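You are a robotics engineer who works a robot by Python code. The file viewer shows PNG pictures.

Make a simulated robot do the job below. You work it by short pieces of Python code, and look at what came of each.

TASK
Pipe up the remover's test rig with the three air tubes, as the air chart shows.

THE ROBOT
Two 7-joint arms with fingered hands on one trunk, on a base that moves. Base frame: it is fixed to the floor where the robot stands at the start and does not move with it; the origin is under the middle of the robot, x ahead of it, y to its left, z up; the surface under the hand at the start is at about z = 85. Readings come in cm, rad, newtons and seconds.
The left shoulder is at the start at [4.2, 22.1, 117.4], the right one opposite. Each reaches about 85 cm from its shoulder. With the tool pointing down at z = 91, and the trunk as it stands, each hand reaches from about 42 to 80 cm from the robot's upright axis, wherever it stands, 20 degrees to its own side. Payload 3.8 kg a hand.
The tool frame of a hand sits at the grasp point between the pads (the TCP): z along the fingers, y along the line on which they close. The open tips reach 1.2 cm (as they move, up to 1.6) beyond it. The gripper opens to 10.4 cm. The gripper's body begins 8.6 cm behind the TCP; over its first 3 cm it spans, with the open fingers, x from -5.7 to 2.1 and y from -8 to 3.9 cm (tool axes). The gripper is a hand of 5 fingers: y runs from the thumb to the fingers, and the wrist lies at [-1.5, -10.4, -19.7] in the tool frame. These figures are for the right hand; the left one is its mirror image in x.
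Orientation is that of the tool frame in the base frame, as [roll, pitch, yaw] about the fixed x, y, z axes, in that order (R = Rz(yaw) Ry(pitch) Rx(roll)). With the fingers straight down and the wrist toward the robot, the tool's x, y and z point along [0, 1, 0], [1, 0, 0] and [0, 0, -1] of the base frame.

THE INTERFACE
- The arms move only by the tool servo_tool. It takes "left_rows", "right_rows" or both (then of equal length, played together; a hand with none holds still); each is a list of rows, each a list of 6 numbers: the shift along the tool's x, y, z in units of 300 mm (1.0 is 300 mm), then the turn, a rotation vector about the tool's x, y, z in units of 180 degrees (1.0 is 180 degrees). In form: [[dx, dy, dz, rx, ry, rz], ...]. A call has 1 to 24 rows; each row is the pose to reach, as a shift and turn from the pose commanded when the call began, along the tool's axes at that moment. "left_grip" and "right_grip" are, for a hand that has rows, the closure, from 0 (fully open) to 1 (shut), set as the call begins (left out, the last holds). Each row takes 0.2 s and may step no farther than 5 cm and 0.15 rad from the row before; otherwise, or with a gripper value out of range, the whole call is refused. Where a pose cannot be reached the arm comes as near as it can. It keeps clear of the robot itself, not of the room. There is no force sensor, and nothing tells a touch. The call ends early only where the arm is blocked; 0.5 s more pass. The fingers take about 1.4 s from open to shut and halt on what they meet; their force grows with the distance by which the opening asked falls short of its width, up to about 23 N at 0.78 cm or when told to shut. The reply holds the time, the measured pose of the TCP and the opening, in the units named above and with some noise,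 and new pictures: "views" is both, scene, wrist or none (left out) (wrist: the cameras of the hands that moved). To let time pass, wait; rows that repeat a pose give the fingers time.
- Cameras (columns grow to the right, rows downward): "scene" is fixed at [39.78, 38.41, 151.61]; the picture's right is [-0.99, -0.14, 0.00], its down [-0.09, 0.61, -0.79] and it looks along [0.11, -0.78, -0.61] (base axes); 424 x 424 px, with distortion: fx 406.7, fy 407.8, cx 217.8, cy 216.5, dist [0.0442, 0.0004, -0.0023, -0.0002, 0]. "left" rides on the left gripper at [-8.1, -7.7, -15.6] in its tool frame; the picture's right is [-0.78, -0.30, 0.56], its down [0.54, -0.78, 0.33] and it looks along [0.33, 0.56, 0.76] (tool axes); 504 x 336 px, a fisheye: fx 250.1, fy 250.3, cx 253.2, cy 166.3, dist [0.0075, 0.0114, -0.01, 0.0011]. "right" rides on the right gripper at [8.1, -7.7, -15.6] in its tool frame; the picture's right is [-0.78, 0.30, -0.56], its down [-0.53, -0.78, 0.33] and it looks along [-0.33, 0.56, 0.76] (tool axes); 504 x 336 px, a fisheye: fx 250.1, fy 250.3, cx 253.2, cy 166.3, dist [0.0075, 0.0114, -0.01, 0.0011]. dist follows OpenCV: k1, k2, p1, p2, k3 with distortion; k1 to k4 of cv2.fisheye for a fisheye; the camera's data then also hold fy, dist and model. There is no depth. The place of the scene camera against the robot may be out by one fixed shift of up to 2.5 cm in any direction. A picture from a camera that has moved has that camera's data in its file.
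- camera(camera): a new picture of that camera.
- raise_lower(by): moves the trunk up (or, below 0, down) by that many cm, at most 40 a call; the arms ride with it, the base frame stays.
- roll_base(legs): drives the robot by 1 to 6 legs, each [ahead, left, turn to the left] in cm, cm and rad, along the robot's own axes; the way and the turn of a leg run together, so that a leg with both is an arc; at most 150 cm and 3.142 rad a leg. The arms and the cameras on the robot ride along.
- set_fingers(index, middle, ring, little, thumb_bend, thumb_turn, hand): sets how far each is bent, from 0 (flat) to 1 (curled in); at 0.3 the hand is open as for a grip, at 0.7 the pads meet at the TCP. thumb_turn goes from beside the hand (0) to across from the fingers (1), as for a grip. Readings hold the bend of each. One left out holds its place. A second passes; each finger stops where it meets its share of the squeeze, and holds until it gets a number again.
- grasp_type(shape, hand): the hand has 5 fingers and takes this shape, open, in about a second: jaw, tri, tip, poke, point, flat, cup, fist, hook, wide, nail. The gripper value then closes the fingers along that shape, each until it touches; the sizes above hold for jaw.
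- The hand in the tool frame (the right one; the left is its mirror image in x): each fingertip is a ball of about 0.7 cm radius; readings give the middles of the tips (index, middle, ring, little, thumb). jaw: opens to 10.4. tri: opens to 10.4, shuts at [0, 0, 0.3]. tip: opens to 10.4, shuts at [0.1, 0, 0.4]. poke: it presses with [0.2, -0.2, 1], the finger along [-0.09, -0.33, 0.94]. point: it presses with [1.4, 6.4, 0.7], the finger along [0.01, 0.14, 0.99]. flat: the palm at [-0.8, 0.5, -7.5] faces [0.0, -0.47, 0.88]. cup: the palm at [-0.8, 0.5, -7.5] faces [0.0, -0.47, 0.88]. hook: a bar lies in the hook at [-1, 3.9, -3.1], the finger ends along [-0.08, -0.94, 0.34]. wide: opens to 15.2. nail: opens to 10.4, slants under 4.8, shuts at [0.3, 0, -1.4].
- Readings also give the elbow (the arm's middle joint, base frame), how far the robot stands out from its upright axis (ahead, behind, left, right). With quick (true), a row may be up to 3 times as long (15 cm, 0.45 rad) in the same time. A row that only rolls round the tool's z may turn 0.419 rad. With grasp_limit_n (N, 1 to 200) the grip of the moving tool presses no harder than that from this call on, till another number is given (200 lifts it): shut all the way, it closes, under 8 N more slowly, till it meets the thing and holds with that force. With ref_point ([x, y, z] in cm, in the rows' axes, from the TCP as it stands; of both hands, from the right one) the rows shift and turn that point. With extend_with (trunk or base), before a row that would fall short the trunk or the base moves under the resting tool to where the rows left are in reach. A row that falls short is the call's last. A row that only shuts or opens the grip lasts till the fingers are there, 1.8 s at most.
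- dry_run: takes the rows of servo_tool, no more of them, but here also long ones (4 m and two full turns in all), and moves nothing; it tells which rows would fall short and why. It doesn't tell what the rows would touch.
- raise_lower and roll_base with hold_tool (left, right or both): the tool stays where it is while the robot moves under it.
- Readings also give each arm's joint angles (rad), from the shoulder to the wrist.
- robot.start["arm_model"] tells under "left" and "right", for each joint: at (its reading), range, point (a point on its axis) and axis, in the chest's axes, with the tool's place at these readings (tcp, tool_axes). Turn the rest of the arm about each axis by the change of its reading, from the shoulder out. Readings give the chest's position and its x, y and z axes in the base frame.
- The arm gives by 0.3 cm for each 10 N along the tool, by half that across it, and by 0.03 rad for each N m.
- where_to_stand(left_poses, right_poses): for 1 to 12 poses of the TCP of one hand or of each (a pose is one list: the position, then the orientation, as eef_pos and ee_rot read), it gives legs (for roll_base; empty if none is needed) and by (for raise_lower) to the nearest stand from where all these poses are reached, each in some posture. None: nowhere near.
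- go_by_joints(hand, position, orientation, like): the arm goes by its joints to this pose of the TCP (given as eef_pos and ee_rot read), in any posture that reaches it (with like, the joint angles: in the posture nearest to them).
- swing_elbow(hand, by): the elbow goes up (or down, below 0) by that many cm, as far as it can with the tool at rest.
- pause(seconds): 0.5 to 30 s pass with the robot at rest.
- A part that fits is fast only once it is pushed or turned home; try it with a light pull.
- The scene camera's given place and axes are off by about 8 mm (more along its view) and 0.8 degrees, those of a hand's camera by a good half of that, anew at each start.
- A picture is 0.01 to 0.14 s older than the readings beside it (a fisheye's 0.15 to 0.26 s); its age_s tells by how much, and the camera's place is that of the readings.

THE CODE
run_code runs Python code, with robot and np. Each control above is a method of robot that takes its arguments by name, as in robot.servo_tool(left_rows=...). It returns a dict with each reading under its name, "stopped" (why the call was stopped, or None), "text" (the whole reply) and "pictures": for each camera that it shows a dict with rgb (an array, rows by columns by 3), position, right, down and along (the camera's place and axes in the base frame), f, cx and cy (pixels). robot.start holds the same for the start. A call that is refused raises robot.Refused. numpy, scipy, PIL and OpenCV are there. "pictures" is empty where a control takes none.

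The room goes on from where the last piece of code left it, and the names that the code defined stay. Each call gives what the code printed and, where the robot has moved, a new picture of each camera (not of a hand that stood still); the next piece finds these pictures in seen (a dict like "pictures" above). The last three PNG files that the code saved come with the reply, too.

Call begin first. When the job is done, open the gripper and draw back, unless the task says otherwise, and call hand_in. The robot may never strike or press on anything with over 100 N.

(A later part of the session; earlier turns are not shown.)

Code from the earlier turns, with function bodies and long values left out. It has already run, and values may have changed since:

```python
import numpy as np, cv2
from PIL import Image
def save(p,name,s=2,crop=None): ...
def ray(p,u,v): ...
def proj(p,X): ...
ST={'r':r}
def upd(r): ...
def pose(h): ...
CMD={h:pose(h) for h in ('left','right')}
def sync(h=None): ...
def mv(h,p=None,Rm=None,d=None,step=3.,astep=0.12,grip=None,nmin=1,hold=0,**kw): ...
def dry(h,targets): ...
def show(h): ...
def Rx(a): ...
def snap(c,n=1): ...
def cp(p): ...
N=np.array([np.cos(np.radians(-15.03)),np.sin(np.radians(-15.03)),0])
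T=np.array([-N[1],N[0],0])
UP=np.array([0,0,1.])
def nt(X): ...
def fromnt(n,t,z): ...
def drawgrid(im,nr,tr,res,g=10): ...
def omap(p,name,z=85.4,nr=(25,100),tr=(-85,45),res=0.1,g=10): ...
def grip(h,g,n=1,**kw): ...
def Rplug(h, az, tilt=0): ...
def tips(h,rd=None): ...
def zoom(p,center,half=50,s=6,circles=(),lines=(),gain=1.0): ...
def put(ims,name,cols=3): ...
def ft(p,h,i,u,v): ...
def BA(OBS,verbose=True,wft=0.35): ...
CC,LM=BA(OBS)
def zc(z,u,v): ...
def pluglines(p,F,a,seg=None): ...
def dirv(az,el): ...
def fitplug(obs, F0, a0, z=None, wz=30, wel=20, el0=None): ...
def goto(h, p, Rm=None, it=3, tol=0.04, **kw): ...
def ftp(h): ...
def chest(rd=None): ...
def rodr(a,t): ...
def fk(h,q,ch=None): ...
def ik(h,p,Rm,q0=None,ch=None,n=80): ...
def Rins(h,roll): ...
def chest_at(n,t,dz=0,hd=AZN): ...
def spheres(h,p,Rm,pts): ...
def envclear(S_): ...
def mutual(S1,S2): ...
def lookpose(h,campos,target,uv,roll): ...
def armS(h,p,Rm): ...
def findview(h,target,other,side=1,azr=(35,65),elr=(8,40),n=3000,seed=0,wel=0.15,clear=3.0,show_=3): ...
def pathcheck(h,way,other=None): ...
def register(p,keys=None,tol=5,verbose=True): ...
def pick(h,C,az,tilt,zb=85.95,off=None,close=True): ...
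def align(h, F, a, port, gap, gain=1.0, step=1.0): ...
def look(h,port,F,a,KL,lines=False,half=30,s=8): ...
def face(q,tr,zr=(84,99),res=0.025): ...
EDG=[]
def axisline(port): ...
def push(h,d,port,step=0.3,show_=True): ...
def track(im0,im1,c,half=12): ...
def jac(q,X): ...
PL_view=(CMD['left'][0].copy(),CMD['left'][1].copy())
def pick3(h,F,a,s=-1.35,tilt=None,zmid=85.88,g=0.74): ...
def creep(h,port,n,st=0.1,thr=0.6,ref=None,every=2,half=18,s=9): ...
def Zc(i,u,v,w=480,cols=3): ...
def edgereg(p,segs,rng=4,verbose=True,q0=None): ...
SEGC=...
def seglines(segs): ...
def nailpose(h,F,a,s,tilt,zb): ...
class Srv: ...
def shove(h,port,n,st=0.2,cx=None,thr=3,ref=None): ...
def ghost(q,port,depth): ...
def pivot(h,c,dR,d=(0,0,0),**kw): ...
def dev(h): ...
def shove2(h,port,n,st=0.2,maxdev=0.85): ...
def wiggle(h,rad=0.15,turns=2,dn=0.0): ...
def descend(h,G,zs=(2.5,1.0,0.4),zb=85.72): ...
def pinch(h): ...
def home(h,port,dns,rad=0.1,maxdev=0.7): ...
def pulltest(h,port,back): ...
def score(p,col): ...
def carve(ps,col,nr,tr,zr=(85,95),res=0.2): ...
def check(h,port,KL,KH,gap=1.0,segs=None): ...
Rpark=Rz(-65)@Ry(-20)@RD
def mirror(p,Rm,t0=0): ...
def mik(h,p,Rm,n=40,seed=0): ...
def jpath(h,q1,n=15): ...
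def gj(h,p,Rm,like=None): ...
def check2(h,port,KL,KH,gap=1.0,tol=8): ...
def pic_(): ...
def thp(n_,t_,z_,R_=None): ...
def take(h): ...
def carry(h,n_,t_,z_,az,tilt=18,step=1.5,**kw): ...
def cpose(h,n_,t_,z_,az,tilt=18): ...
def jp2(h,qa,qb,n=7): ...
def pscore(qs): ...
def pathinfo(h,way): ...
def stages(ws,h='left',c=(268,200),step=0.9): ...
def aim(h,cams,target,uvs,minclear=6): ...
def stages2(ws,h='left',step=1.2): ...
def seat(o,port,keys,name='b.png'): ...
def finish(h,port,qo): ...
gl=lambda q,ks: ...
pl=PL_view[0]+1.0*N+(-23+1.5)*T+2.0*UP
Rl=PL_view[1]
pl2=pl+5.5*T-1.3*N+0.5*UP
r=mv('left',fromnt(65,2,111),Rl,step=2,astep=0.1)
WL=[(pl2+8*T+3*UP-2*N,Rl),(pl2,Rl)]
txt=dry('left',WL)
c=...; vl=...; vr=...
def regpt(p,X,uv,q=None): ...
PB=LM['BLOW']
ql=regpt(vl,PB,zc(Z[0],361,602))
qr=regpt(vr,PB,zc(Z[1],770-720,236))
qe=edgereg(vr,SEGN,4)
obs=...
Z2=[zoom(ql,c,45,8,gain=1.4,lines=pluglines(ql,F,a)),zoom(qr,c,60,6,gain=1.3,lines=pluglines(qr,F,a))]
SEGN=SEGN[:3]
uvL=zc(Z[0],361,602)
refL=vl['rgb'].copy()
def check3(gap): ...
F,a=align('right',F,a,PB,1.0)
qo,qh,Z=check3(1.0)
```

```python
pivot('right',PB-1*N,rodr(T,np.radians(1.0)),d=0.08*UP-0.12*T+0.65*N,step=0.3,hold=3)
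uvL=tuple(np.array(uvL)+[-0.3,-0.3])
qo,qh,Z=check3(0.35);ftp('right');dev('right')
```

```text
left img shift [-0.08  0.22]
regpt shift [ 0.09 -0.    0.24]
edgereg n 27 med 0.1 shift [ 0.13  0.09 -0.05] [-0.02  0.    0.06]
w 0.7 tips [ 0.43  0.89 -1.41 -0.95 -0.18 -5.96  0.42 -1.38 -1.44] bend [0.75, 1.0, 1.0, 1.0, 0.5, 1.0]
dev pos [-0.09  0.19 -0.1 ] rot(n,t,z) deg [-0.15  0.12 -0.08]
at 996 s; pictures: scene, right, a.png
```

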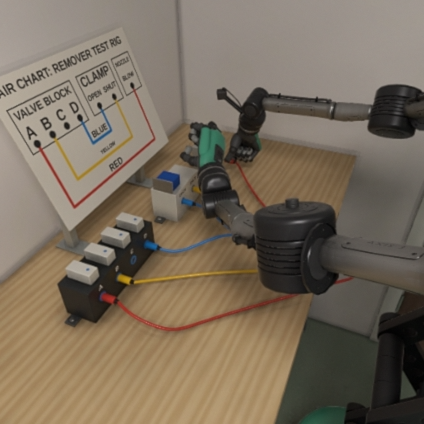

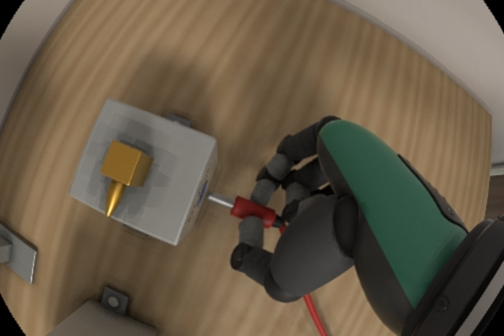

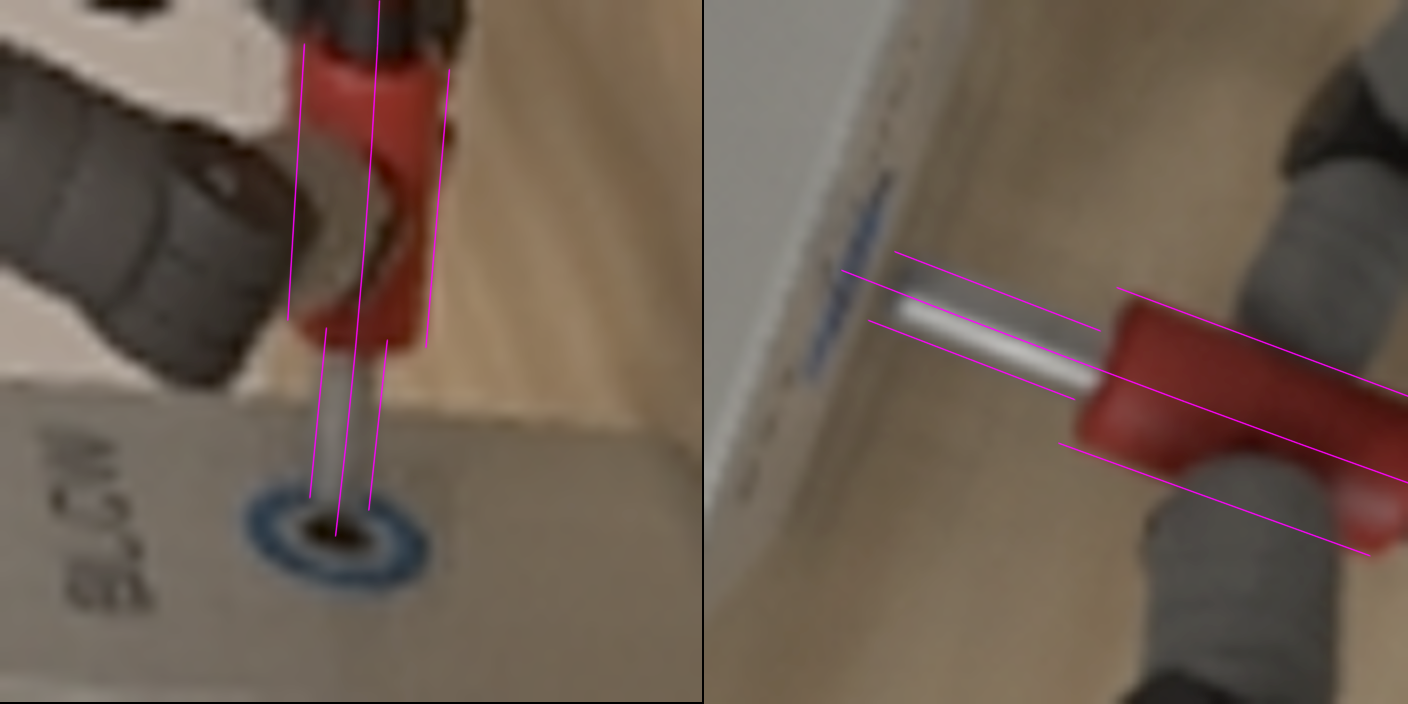

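```python
shove2('right',PB,5,maxdev=0.3)
```

```text
0.20 err [ 0.12  0.06 -0.14] w 0.7 [ 0.43  0.89 -1.41  0.42 -1.38 -1.44]
0.40 err [ 0.14  0.14 -0.2 ] w 0.7 [ 0.43  0.89 -1.41  0.42 -1.38 -1.44]
0.60 err [ 0.05  0.13 -0.03] w 0.7 [ 0.43  0.89 -1.41  0.42 -1.38 -1.44]
0.80 err [ 0.01  0.11 -0.09] w 0.7 [ 0.43  0.89 -1.41  0.29 -1.27 -1.46]
1.00 err [-0.07  0.01 -0.27] w 0.69 [ 0.71  0.83 -1.34  0.29 -1.27 -1.46]
at 999 s; pictures: scene, right, a.png
```

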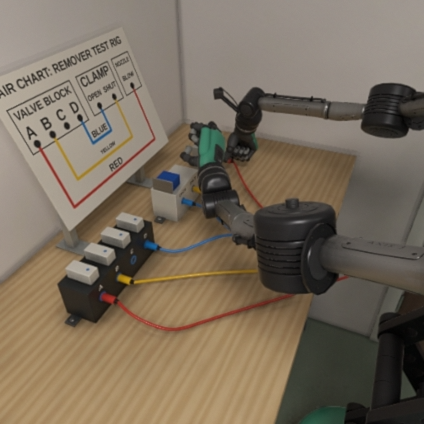

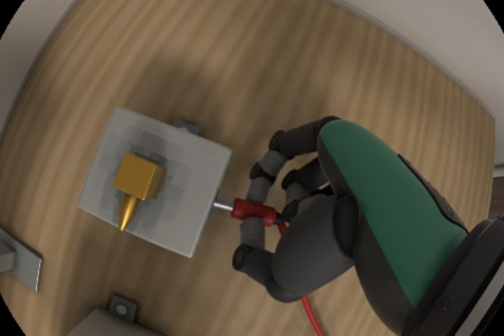

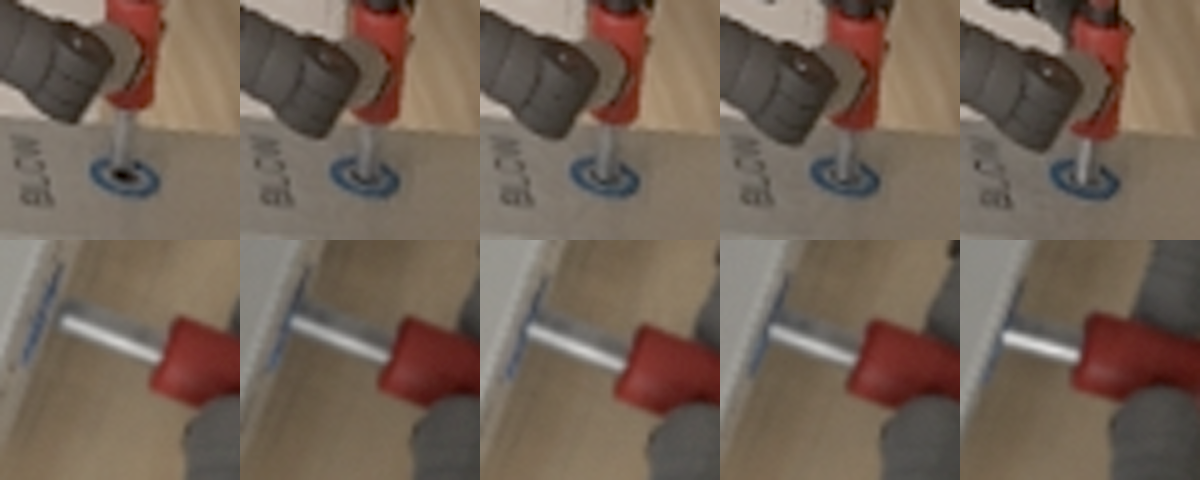

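```python
mv('right',hold=2)
qo,qh,Z=check3(-0.55);ftp('right');dev('right')
```

```text
left img shift [-1.45  0.99]
regpt shift [-0.02 -0.02  0.03]
edgereg n 26 med 0.14 shift [ 0.11  0.13 -0.09] [-0.01 -0.   -0.03]
w 0.61 tips [ 0.27  0.9  -1.31 -0.95 -0.18 -5.96  0.29 -1.27 -1.46] bend [0.75, 1.0, 1.0, 1.0, 0.5, 1.0]
dev pos [ 0.04  0.12 -0.03] rot(n,t,z) deg [-0.25  0.2   0.12]
at 1000 s; pictures: scene, a.png
```

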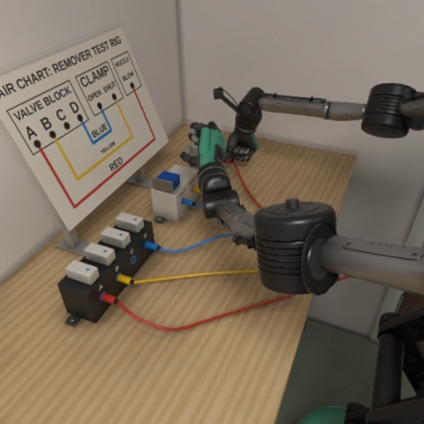

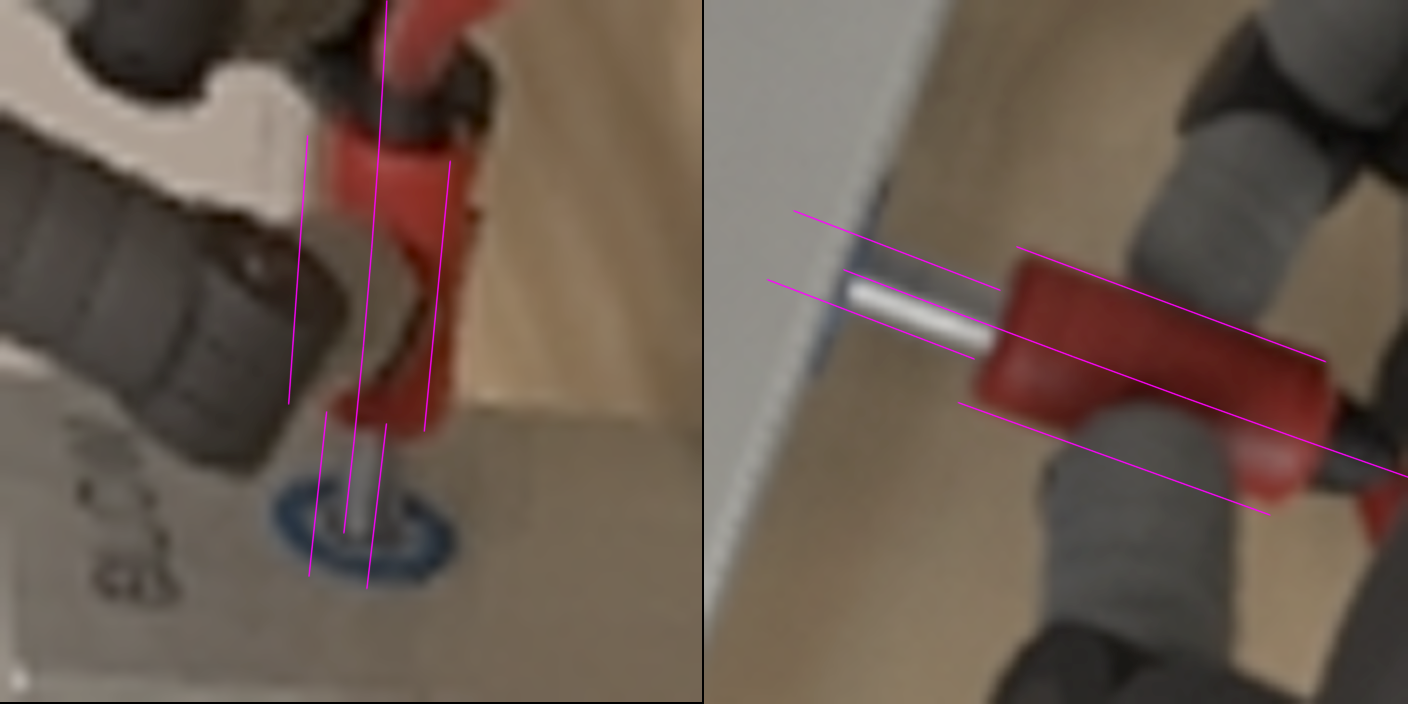

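```python
home('right',PB,[0.35,0.35,0.35,0.25],rad=0.15,maxdev=0.45)
```

```text
0.35 err [-0.1   0.03 -0.08] w 0.61 [ 0.4   0.88 -1.4   0.19 -1.28 -1.49]
0.35 err [-0.09  0.15 -0.05] w 0.62 [ 0.4   0.88 -1.4   0.29 -1.39 -1.54]
0.35 err [-0.22  0.18 -0.1 ] w 0.61 [ 0.4   0.88 -1.4   0.19 -1.27 -1.5 ]
0.25 err [-0.36  0.08 -0.06] w 0.6 [ 0.4   0.88 -1.4   0.28 -1.31 -1.58]
at 1009 s; pictures: scene, right, a.png
```

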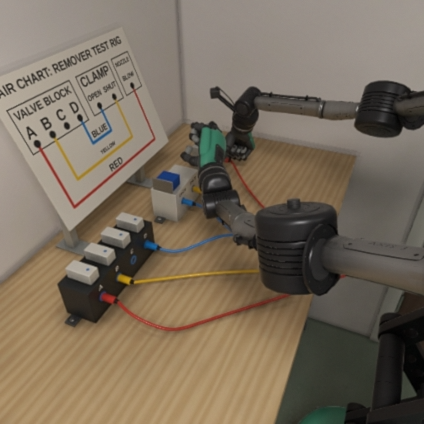

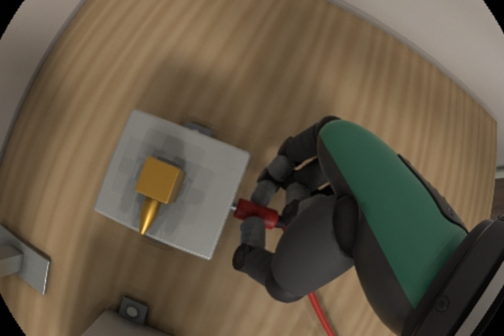

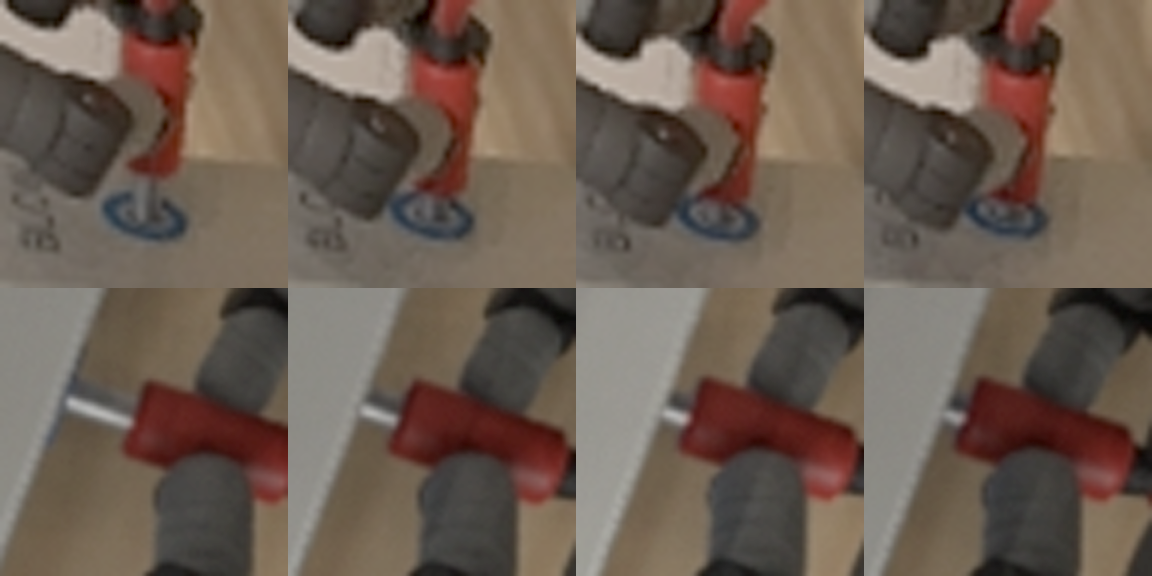

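```python
home('right',PB,[0.15,0.15,0.1,0.1,0.12,0.12],rad=0.16,maxdev=0.72)
def seatB():
    vo=snap('left',3);sh=track(refL,vo['rgb'],(408,110),10);print('shift',sh.round(2));qo=regpt(vo,PB,np.array(zc(Z0B,361,602))+sh)
    put([zoom(qo,PB-1.8*N,27,13,lines=ghost(qo,PB,1.8),gain=1.3),zoom(qo,PB-1.8*N,27,13,gain=1.3)],'b.png');return qo
Z0B=zoom(vl,PB-4*N,45,8)
qo=seatB()
```

```text
0.15 err [-0.35  0.14 -0.1 ] w 0.6 [ 0.32  0.9  -1.33  0.18 -1.32 -1.49]
0.15 err [-0.44  0.12 -0.07] w 0.59 [ 0.32  0.9  -1.33  0.18 -1.32 -1.49]
0.1 err [-0.45  0.11 -0.07] w 0.59 [ 0.36  0.91 -1.25  0.32 -1.15 -1.55]
0.1 err [-0.28  0.14 -0.09] w 0.6 [ 0.36  0.91 -1.25  0.32 -1.15 -1.55]
0.12 err [-0.39  0.15 -0.11] w 0.6 [ 0.36  0.91 -1.25  0.32 -1.15 -1.55]
0.12 err [-0.42  0.11 -0.06] w 0.58 [ 0.36  0.91 -1.25  0.1  -1.3  -1.47]
shift [1.04 1.29]
regpt shift [-0.04 -0.06  0.15]
at 1021 s; pictures: scene, right, a.png, b.png
```

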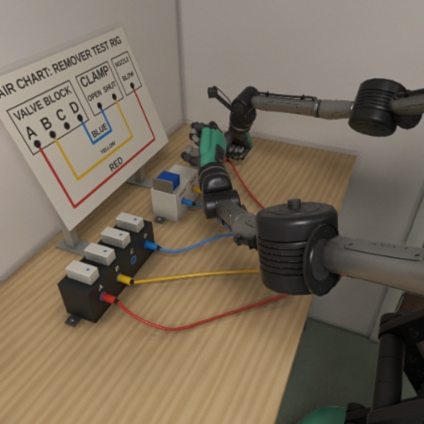

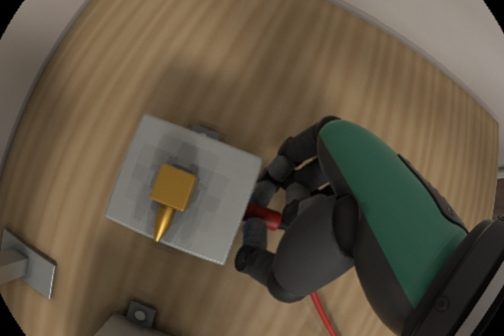

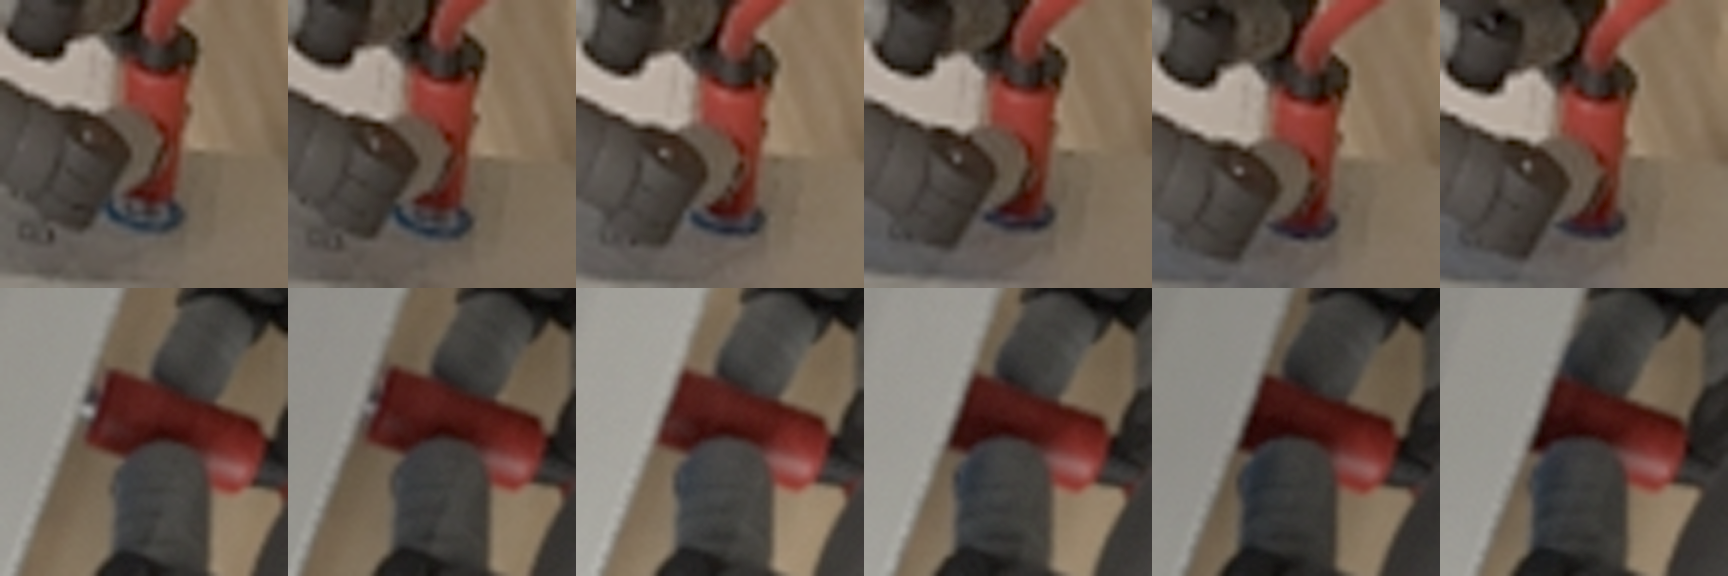

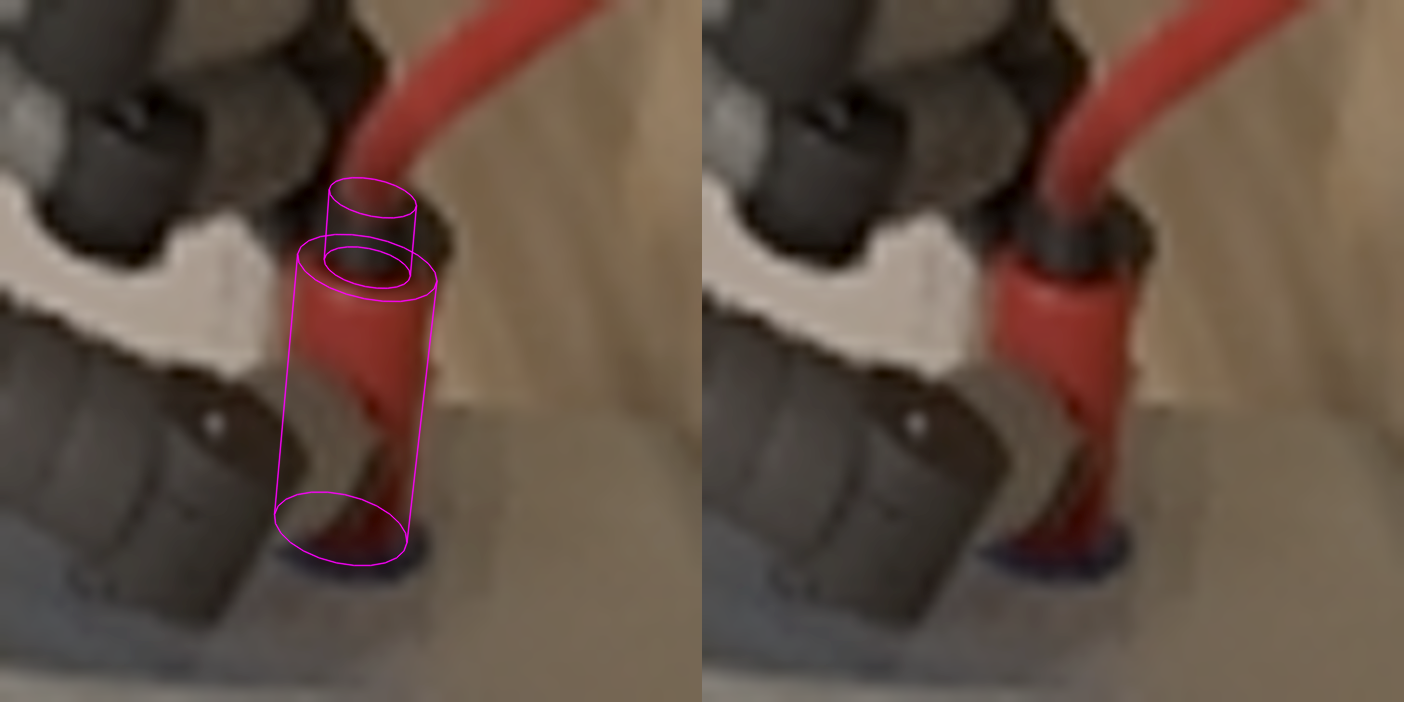

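```python
wiggle('right',0.16,1,0.08);dev('right')
def finish2(h,port,qo,ref):
    o='left' if h=='right' else 'right'
    wiggle(h,0.16,1,0.12);e=nt(pose(h)[0]-CMD[h][0]);print('push',e)
    base_=snap(o,3);c0=proj(qo,port-2.6*N)+[1,2];ims=[]
    def pic_(tag):
        p=snap(o,3)
        try: sh=(track(base_['rgb'],p['rgb'],c0,5)-track(base_['rgb'],p['rgb'],ref,10)).round(2)
        except Exception as ex: sh=None
        print(tag,'dev',nt(pose(h)[0]-CMD[h][0]),'w',ST['r'][h+'_grip_width'],'rear px',sh);ims.append(zoom(p,port-1.8*N,22,7,gain=1.3)[0])
    pic_('pushed')
    mv(h,d=e[0]*N,step=0.3,hold=1);pic_('neutral')
    for d_ in (0.3,0.2):
        mv(h,d=-d_*N,hold=1);wiggle(h,0.08,1);pic_('pull')
    mv(h,d=0.5*N,step=0.3,hold=1);wiggle(h,0.12,1,0.45);pic_('reseat')
    mv(h,d=-0.4*N,step=0.3,hold=1);grip(h,0.76,2);pic_('open');put(ims,'a.png',6)
finish2('right',PB,qo,(408,110))
```

```text
dev pos [-0.49  0.11 -0.06] rot(n,t,z) deg [-0.18  0.25  0.02]
push [-0.67  0.12 -0.07]
pushed dev [-0.67  0.12 -0.07] w 0.63 rear px [-0.   -0.01]
neutral dev [-0.03  0.2  -0.01] w 0.57 rear px [-0.11 -0.22]
pull dev [ 0.25  0.15 -0.08] w 0.54 rear px [ 0.33 -0.29]
pull dev [ 0.45  0.2  -0.06] w 0.53 rear px [ 0.24 -0.4 ]
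reseat dev [-0.42  0.12  0.06] w 0.57 rear px [ 0.24 -0.38]
open dev [-0.1   0.1  -0.12] w 2.52 rear px [-16.7   30.51]
at 1038 s; pictures: scene, right, a.png
```

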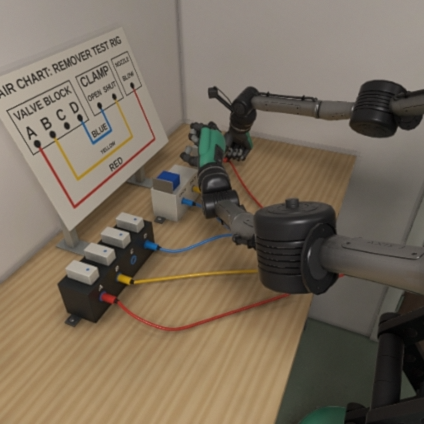

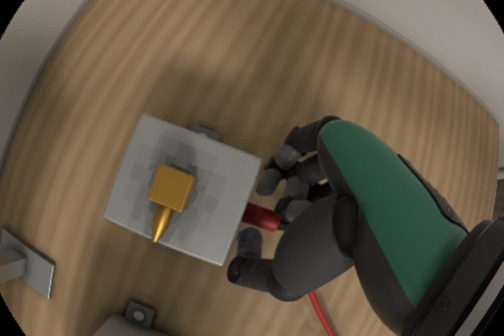

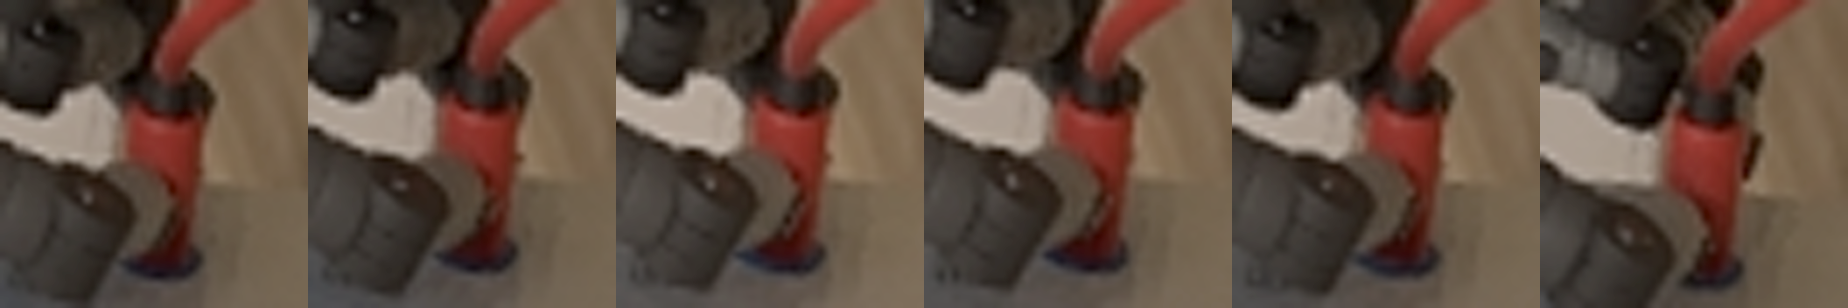

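```python
mv('right',d=-1.5*N+5*(rodr(N,np.radians(25))@UP),step=1,hold=2);mv('right',d=-2*N-2*T+1*UP,hold=3)
qo=seatB();vh=snap('right',3);qh=edgereg(vh,SEGN,6)
put([zoom(qo,PB-1.8*N,27,13,lines=ghost(qo,PB,1.8),gain=1.3),zoom(qh,PB-1.8*N,44,8,lines=ghost(qh,PB,1.8),gain=1.3)],'b.png')
import glob
fa=np.array(Image.open(sorted(glob.glob('f9*.png'))[-1]));fb=np.array(Image.open('p.png'));print(fa.shape,fb.shape)
Image.fromarray(cv2.resize(fa,None,fx=0.85,fy=0.85)).save('c.png');Image.fromarray(cv2.resize(fb,None,fx=0.85,fy=0.85)).save('d.png')
```

```text
shift [-0.11  0.75]
regpt shift [-0.26 -0.2   0.19]
edgereg n 27 med 0.07 shift [ 0.1   0.02 -0.1 ] [ 0.01 -0.    0.01]
(364, 2184, 3) (416, 2080, 3)
at 1041 s; pictures: scene, right, b.png, c.png, d.png
```

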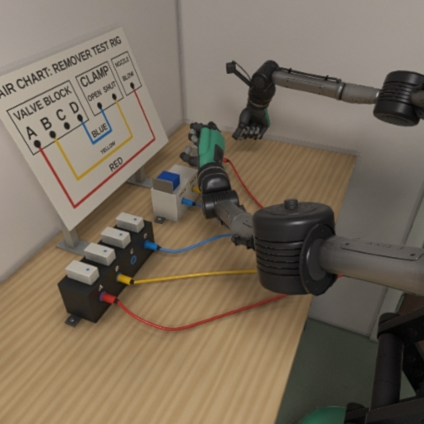

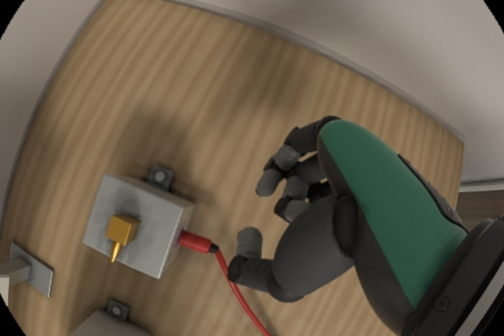

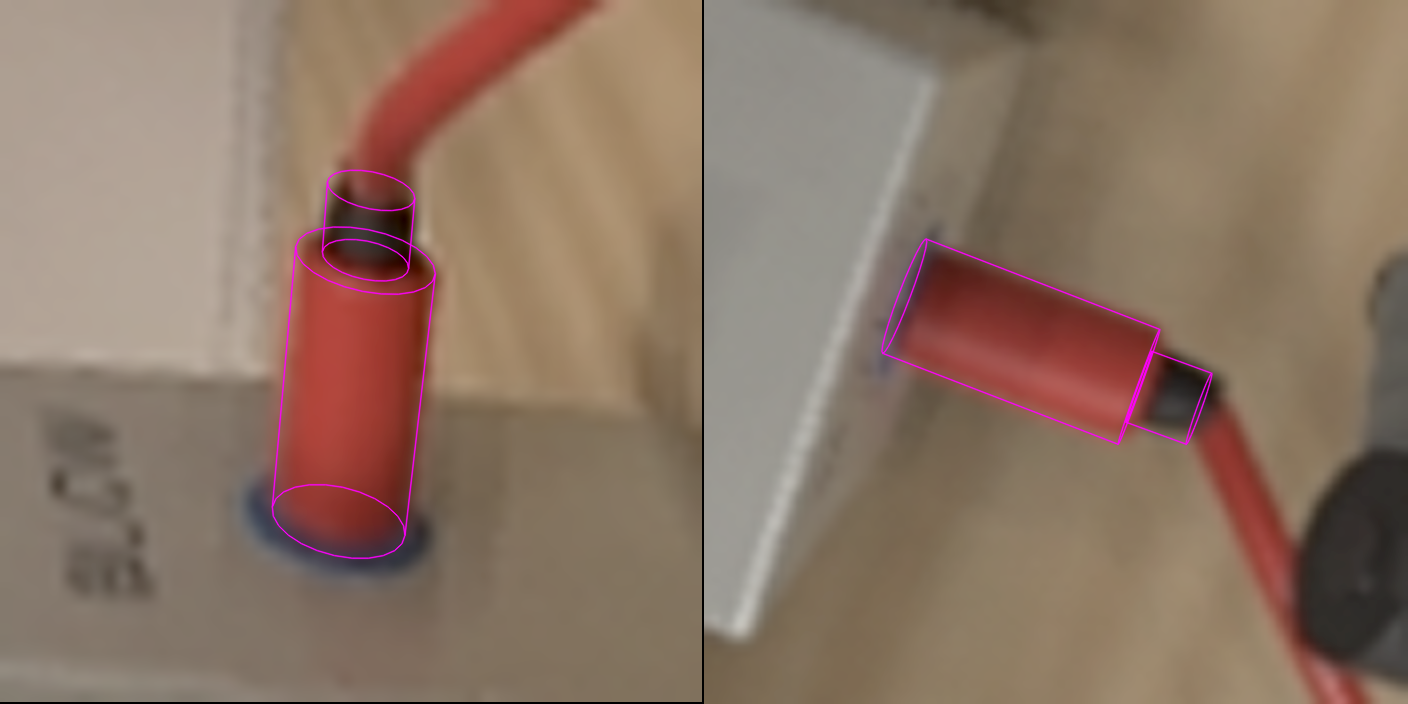

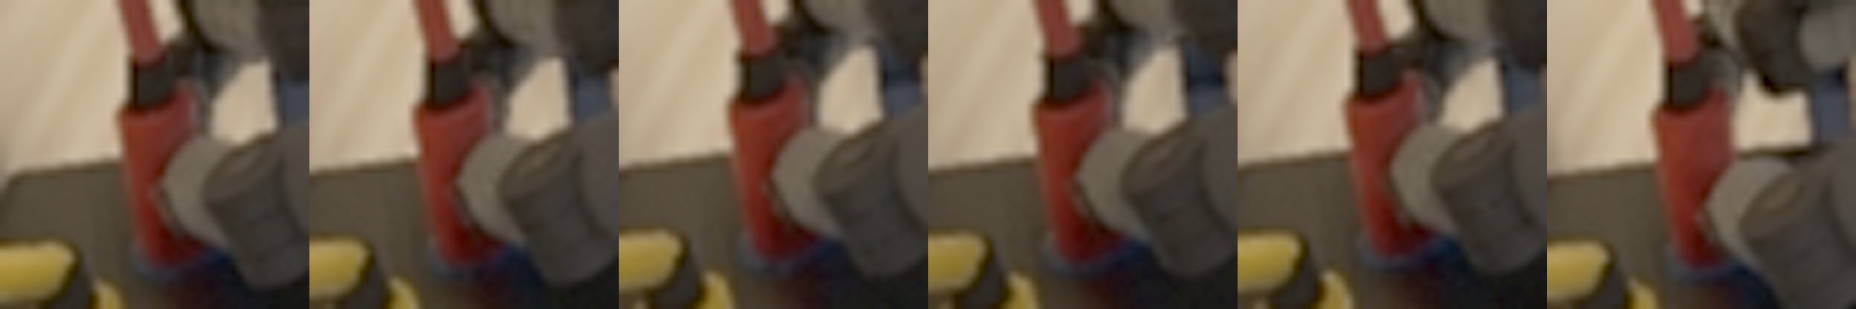

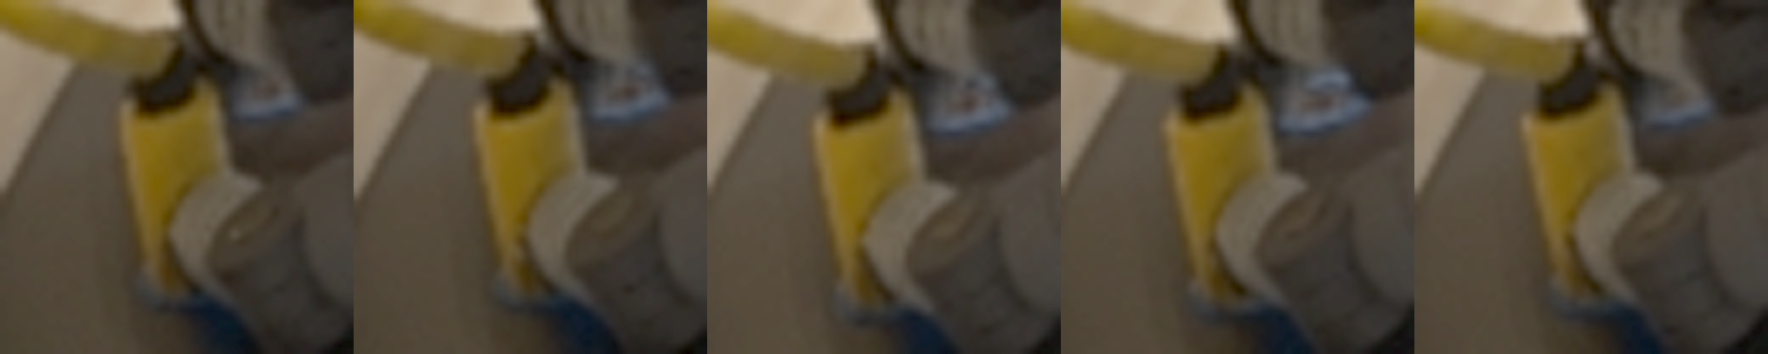

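```python
fr=[np.ascontiguousarray(fb[:,i*416:(i+1)*416]) for i in range(5)]
for f_ in fr[1:]:
    o=[]
    for c_,hf in (((172,140),30),((178,345),24),((40,180),35)):
        try:o.append((track(fr[0],f_,c_,hf)/8).round(2))
        except Exception as e:o.append(None)
    print('rear, ring, block edge',o)
```

```text
rear, ring, block edge [array([0.14, 0.19], dtype=float32), array([0.39, 0.08], dtype=float32), array([0.  , 0.94], dtype=float32)]
rear, ring, block edge [array([-2.01,  1.58], dtype=float32), array([-1.77,  1.72], dtype=float32), array([-0.03, -0.85], dtype=float32)]
rear, ring, block edge [array([-2.19,  0.78], dtype=float32), array([-1.77,  1.14], dtype=float32), array([ 0. , -0.9], dtype=float32)]
rear, ring, block edge [array([-1.85,  0.54], dtype=float32), array([-0.77,  0.93], dtype=float32), array([0.05, 0.11], dtype=float32)]
at 1041 s; pictures: none, as the robot has not moved
```

```python
mv('right',fromnt(52,-48,104),Rplug('right',20,22),step=2.5)
mv('left',pl2+8*T+3*UP-2*N,Rl,step=2.5);mv('left',PL_view[0]-1*T+1*N+3*UP,Rl,step=2.5,hold=3)
v1=snap('left',3);q1=edgereg(v1,SEGC[3:]+[(fromnt(70.29,-22.6,93.5),fromnt(70.29,-30,93.5)),(fromnt(70.29,-22.6,93.5),fromnt(70.29,-22.6,86)),(fromnt(70.29,-35.37,93.5),fromnt(70.29,-35.37,90.5))],5)
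mv('left',PL_view[0]+19.5*T+1*N+4*UP,Rl,step=2.5,hold=3)
v2=snap('left',3);q2=register(v2,['C','vB','vC','vD'],8)
put([zoom(q1,LM['OPEN']-1.8*N-3*T,48,7,lines=gl(q1,['OPEN','SHUT']),gain=1.3),zoom(q2,LM['D']-1.8*N,32,10,lines=gl(q2,['D']),gain=1.5)],'a.png')
put([zoom(q1,LM['OPEN']-1.8*N-3*T,48,7,gain=1.3),zoom(q2,LM['D']-1.8*N,32,10,gain=1.5)],'b.png');show('left')
```

```text
edgereg n 34 med 0.15 shift [-0.12  0.13  0.36] [0.03 0.21 0.02]
reg left {'C': (0.1, -0.0), 'vB': (-0.0, -0.1), 'vC': (-0.0, 0.1), 'vD': (0.0, 0.0)} shift nt [-0.02 -0.2   0.09] rot [-0.01  0.05  0.11]
left pos [ 69.37 -10.58 107.77] err [-0.08  0.3   0.06] rot err [-0.21 -0.05 -0.03] w 2.54 q [1.332, 0.764, -1.944, 1.395, -1.962, -0.897, 2.442] elbow [41.62, 30.21, 122.57]
at 1049 s; pictures: scene, right, left, a.png, b.png
```

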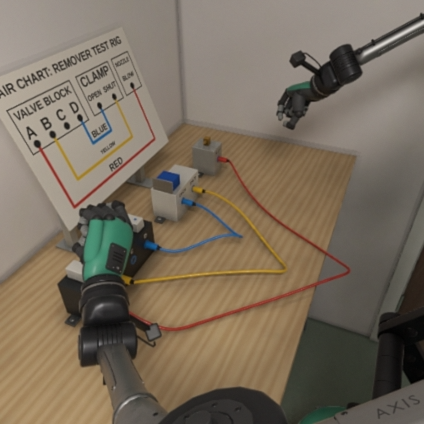

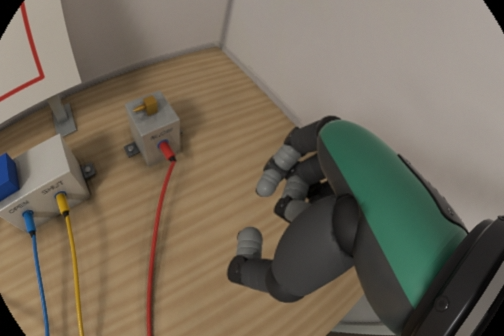

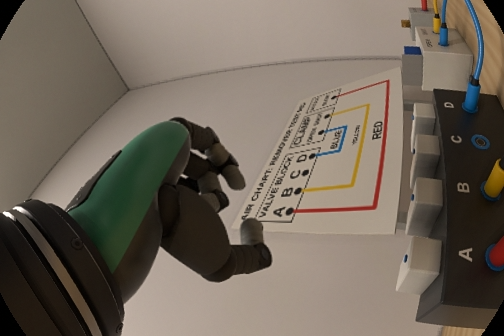

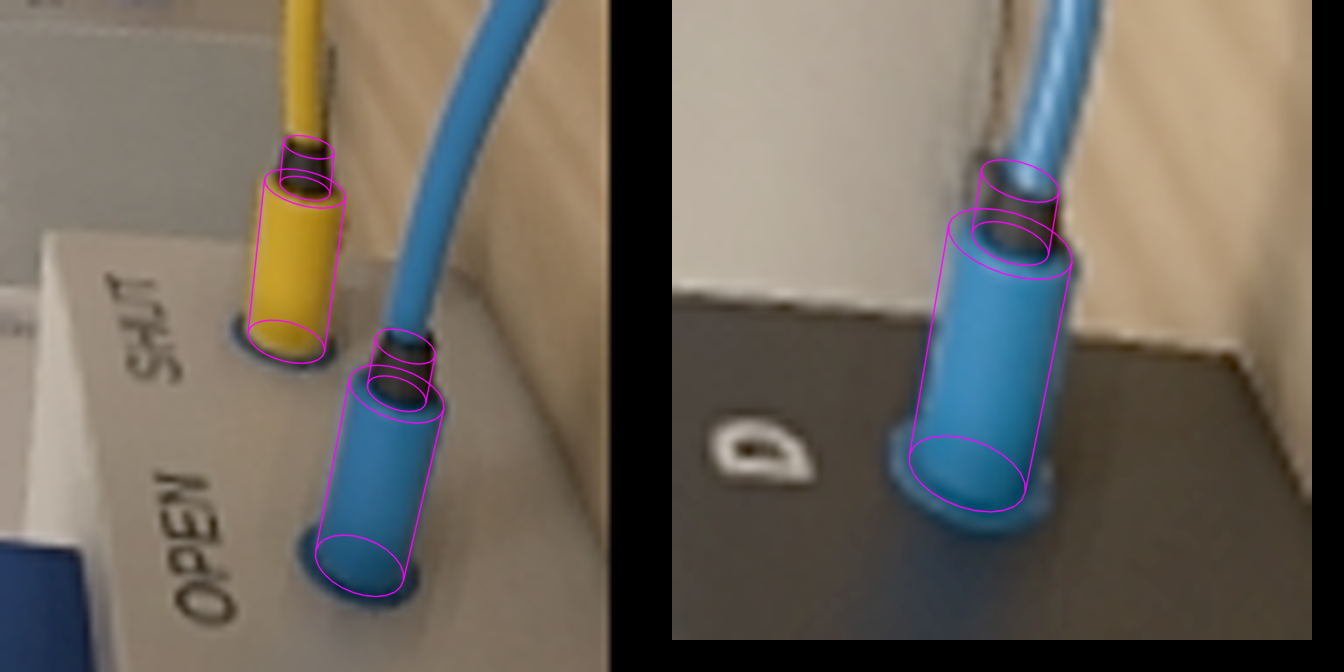

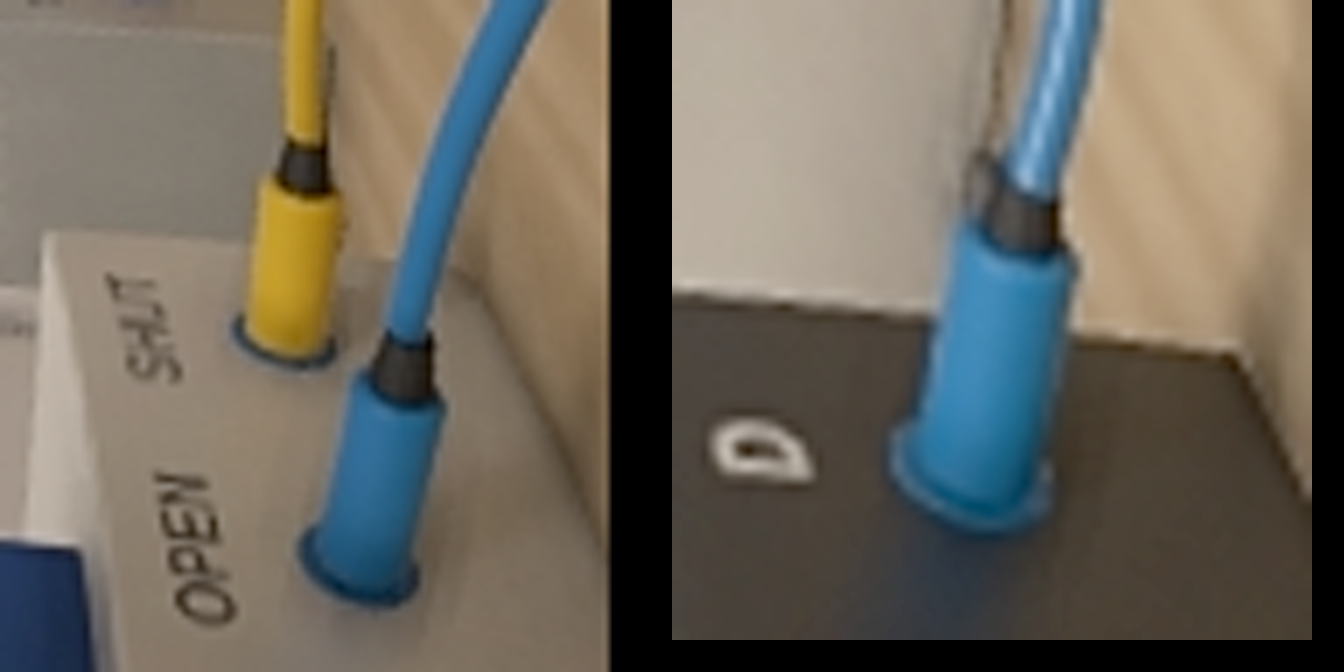

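```python
mv('left',fromnt(62,14,113),step=3);mv('left',fromnt(56,22,114),Rpark,step=3)
mv('right',fromnt(50,-44,112),step=3)
grip('left',0.0,3);grip('right',0.0,3)
r=upd(robot.roll_base(legs=[[-7,0,0]]));print(r['stopped']);sync();upd(robot.pause(seconds=3))
for h in ('left','right'): print(h,nt(pose(h)[0]),ST['r'][h+'_grip_width'])
sc=snap('scene',3);vl=snap('left',3);vr=snap('right',3);save(sc,'a.png',2.2);save(vl,'b.png',2.5);save(vr,'c.png',2.5)
```

```text
!! short left 5.2769340704007925 0.633679568829765 time: 1051.9
left_eef_pos: [61.68, 1.85, 113.29]
left_ee_rot: [2.368, -0.477, 0.451]
left_grip_width: 2.54
left_shape: nail
left_bend: [0.71, 0.93, 0.95, 0.96, 0.5, 1.0]
left_fingertips: [[-0.18, 1.96, -1.34], [0.9, -0.37, -4.75], [2.49, -0.7, -5.63], [3.71, -0.76, -6.22], [-0.28, -2.06, -1.58]]
left_joint angles: [2.086, 1.361, -2.423, 2.072, -2.054, -0.255, 3.028]
left_elbow: [30.68, 43.37, 132.27]
left hand out of reach, approached as far as the arm can: row 6 (row 6: joint 3, 7 at its end (1 is at the shoulder); short by 0.6 cm and 0.07 rad)
right_eef_pos: [38.0, -59.6, 103.87]
right_ee_ro
None
left [ 51.66  17.63 113.32] 9.77
right [ 42.46 -44.2  112.04] 9.85
at 1074 s; pictures: scene, right, left, a.png, b.png, c.png
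```

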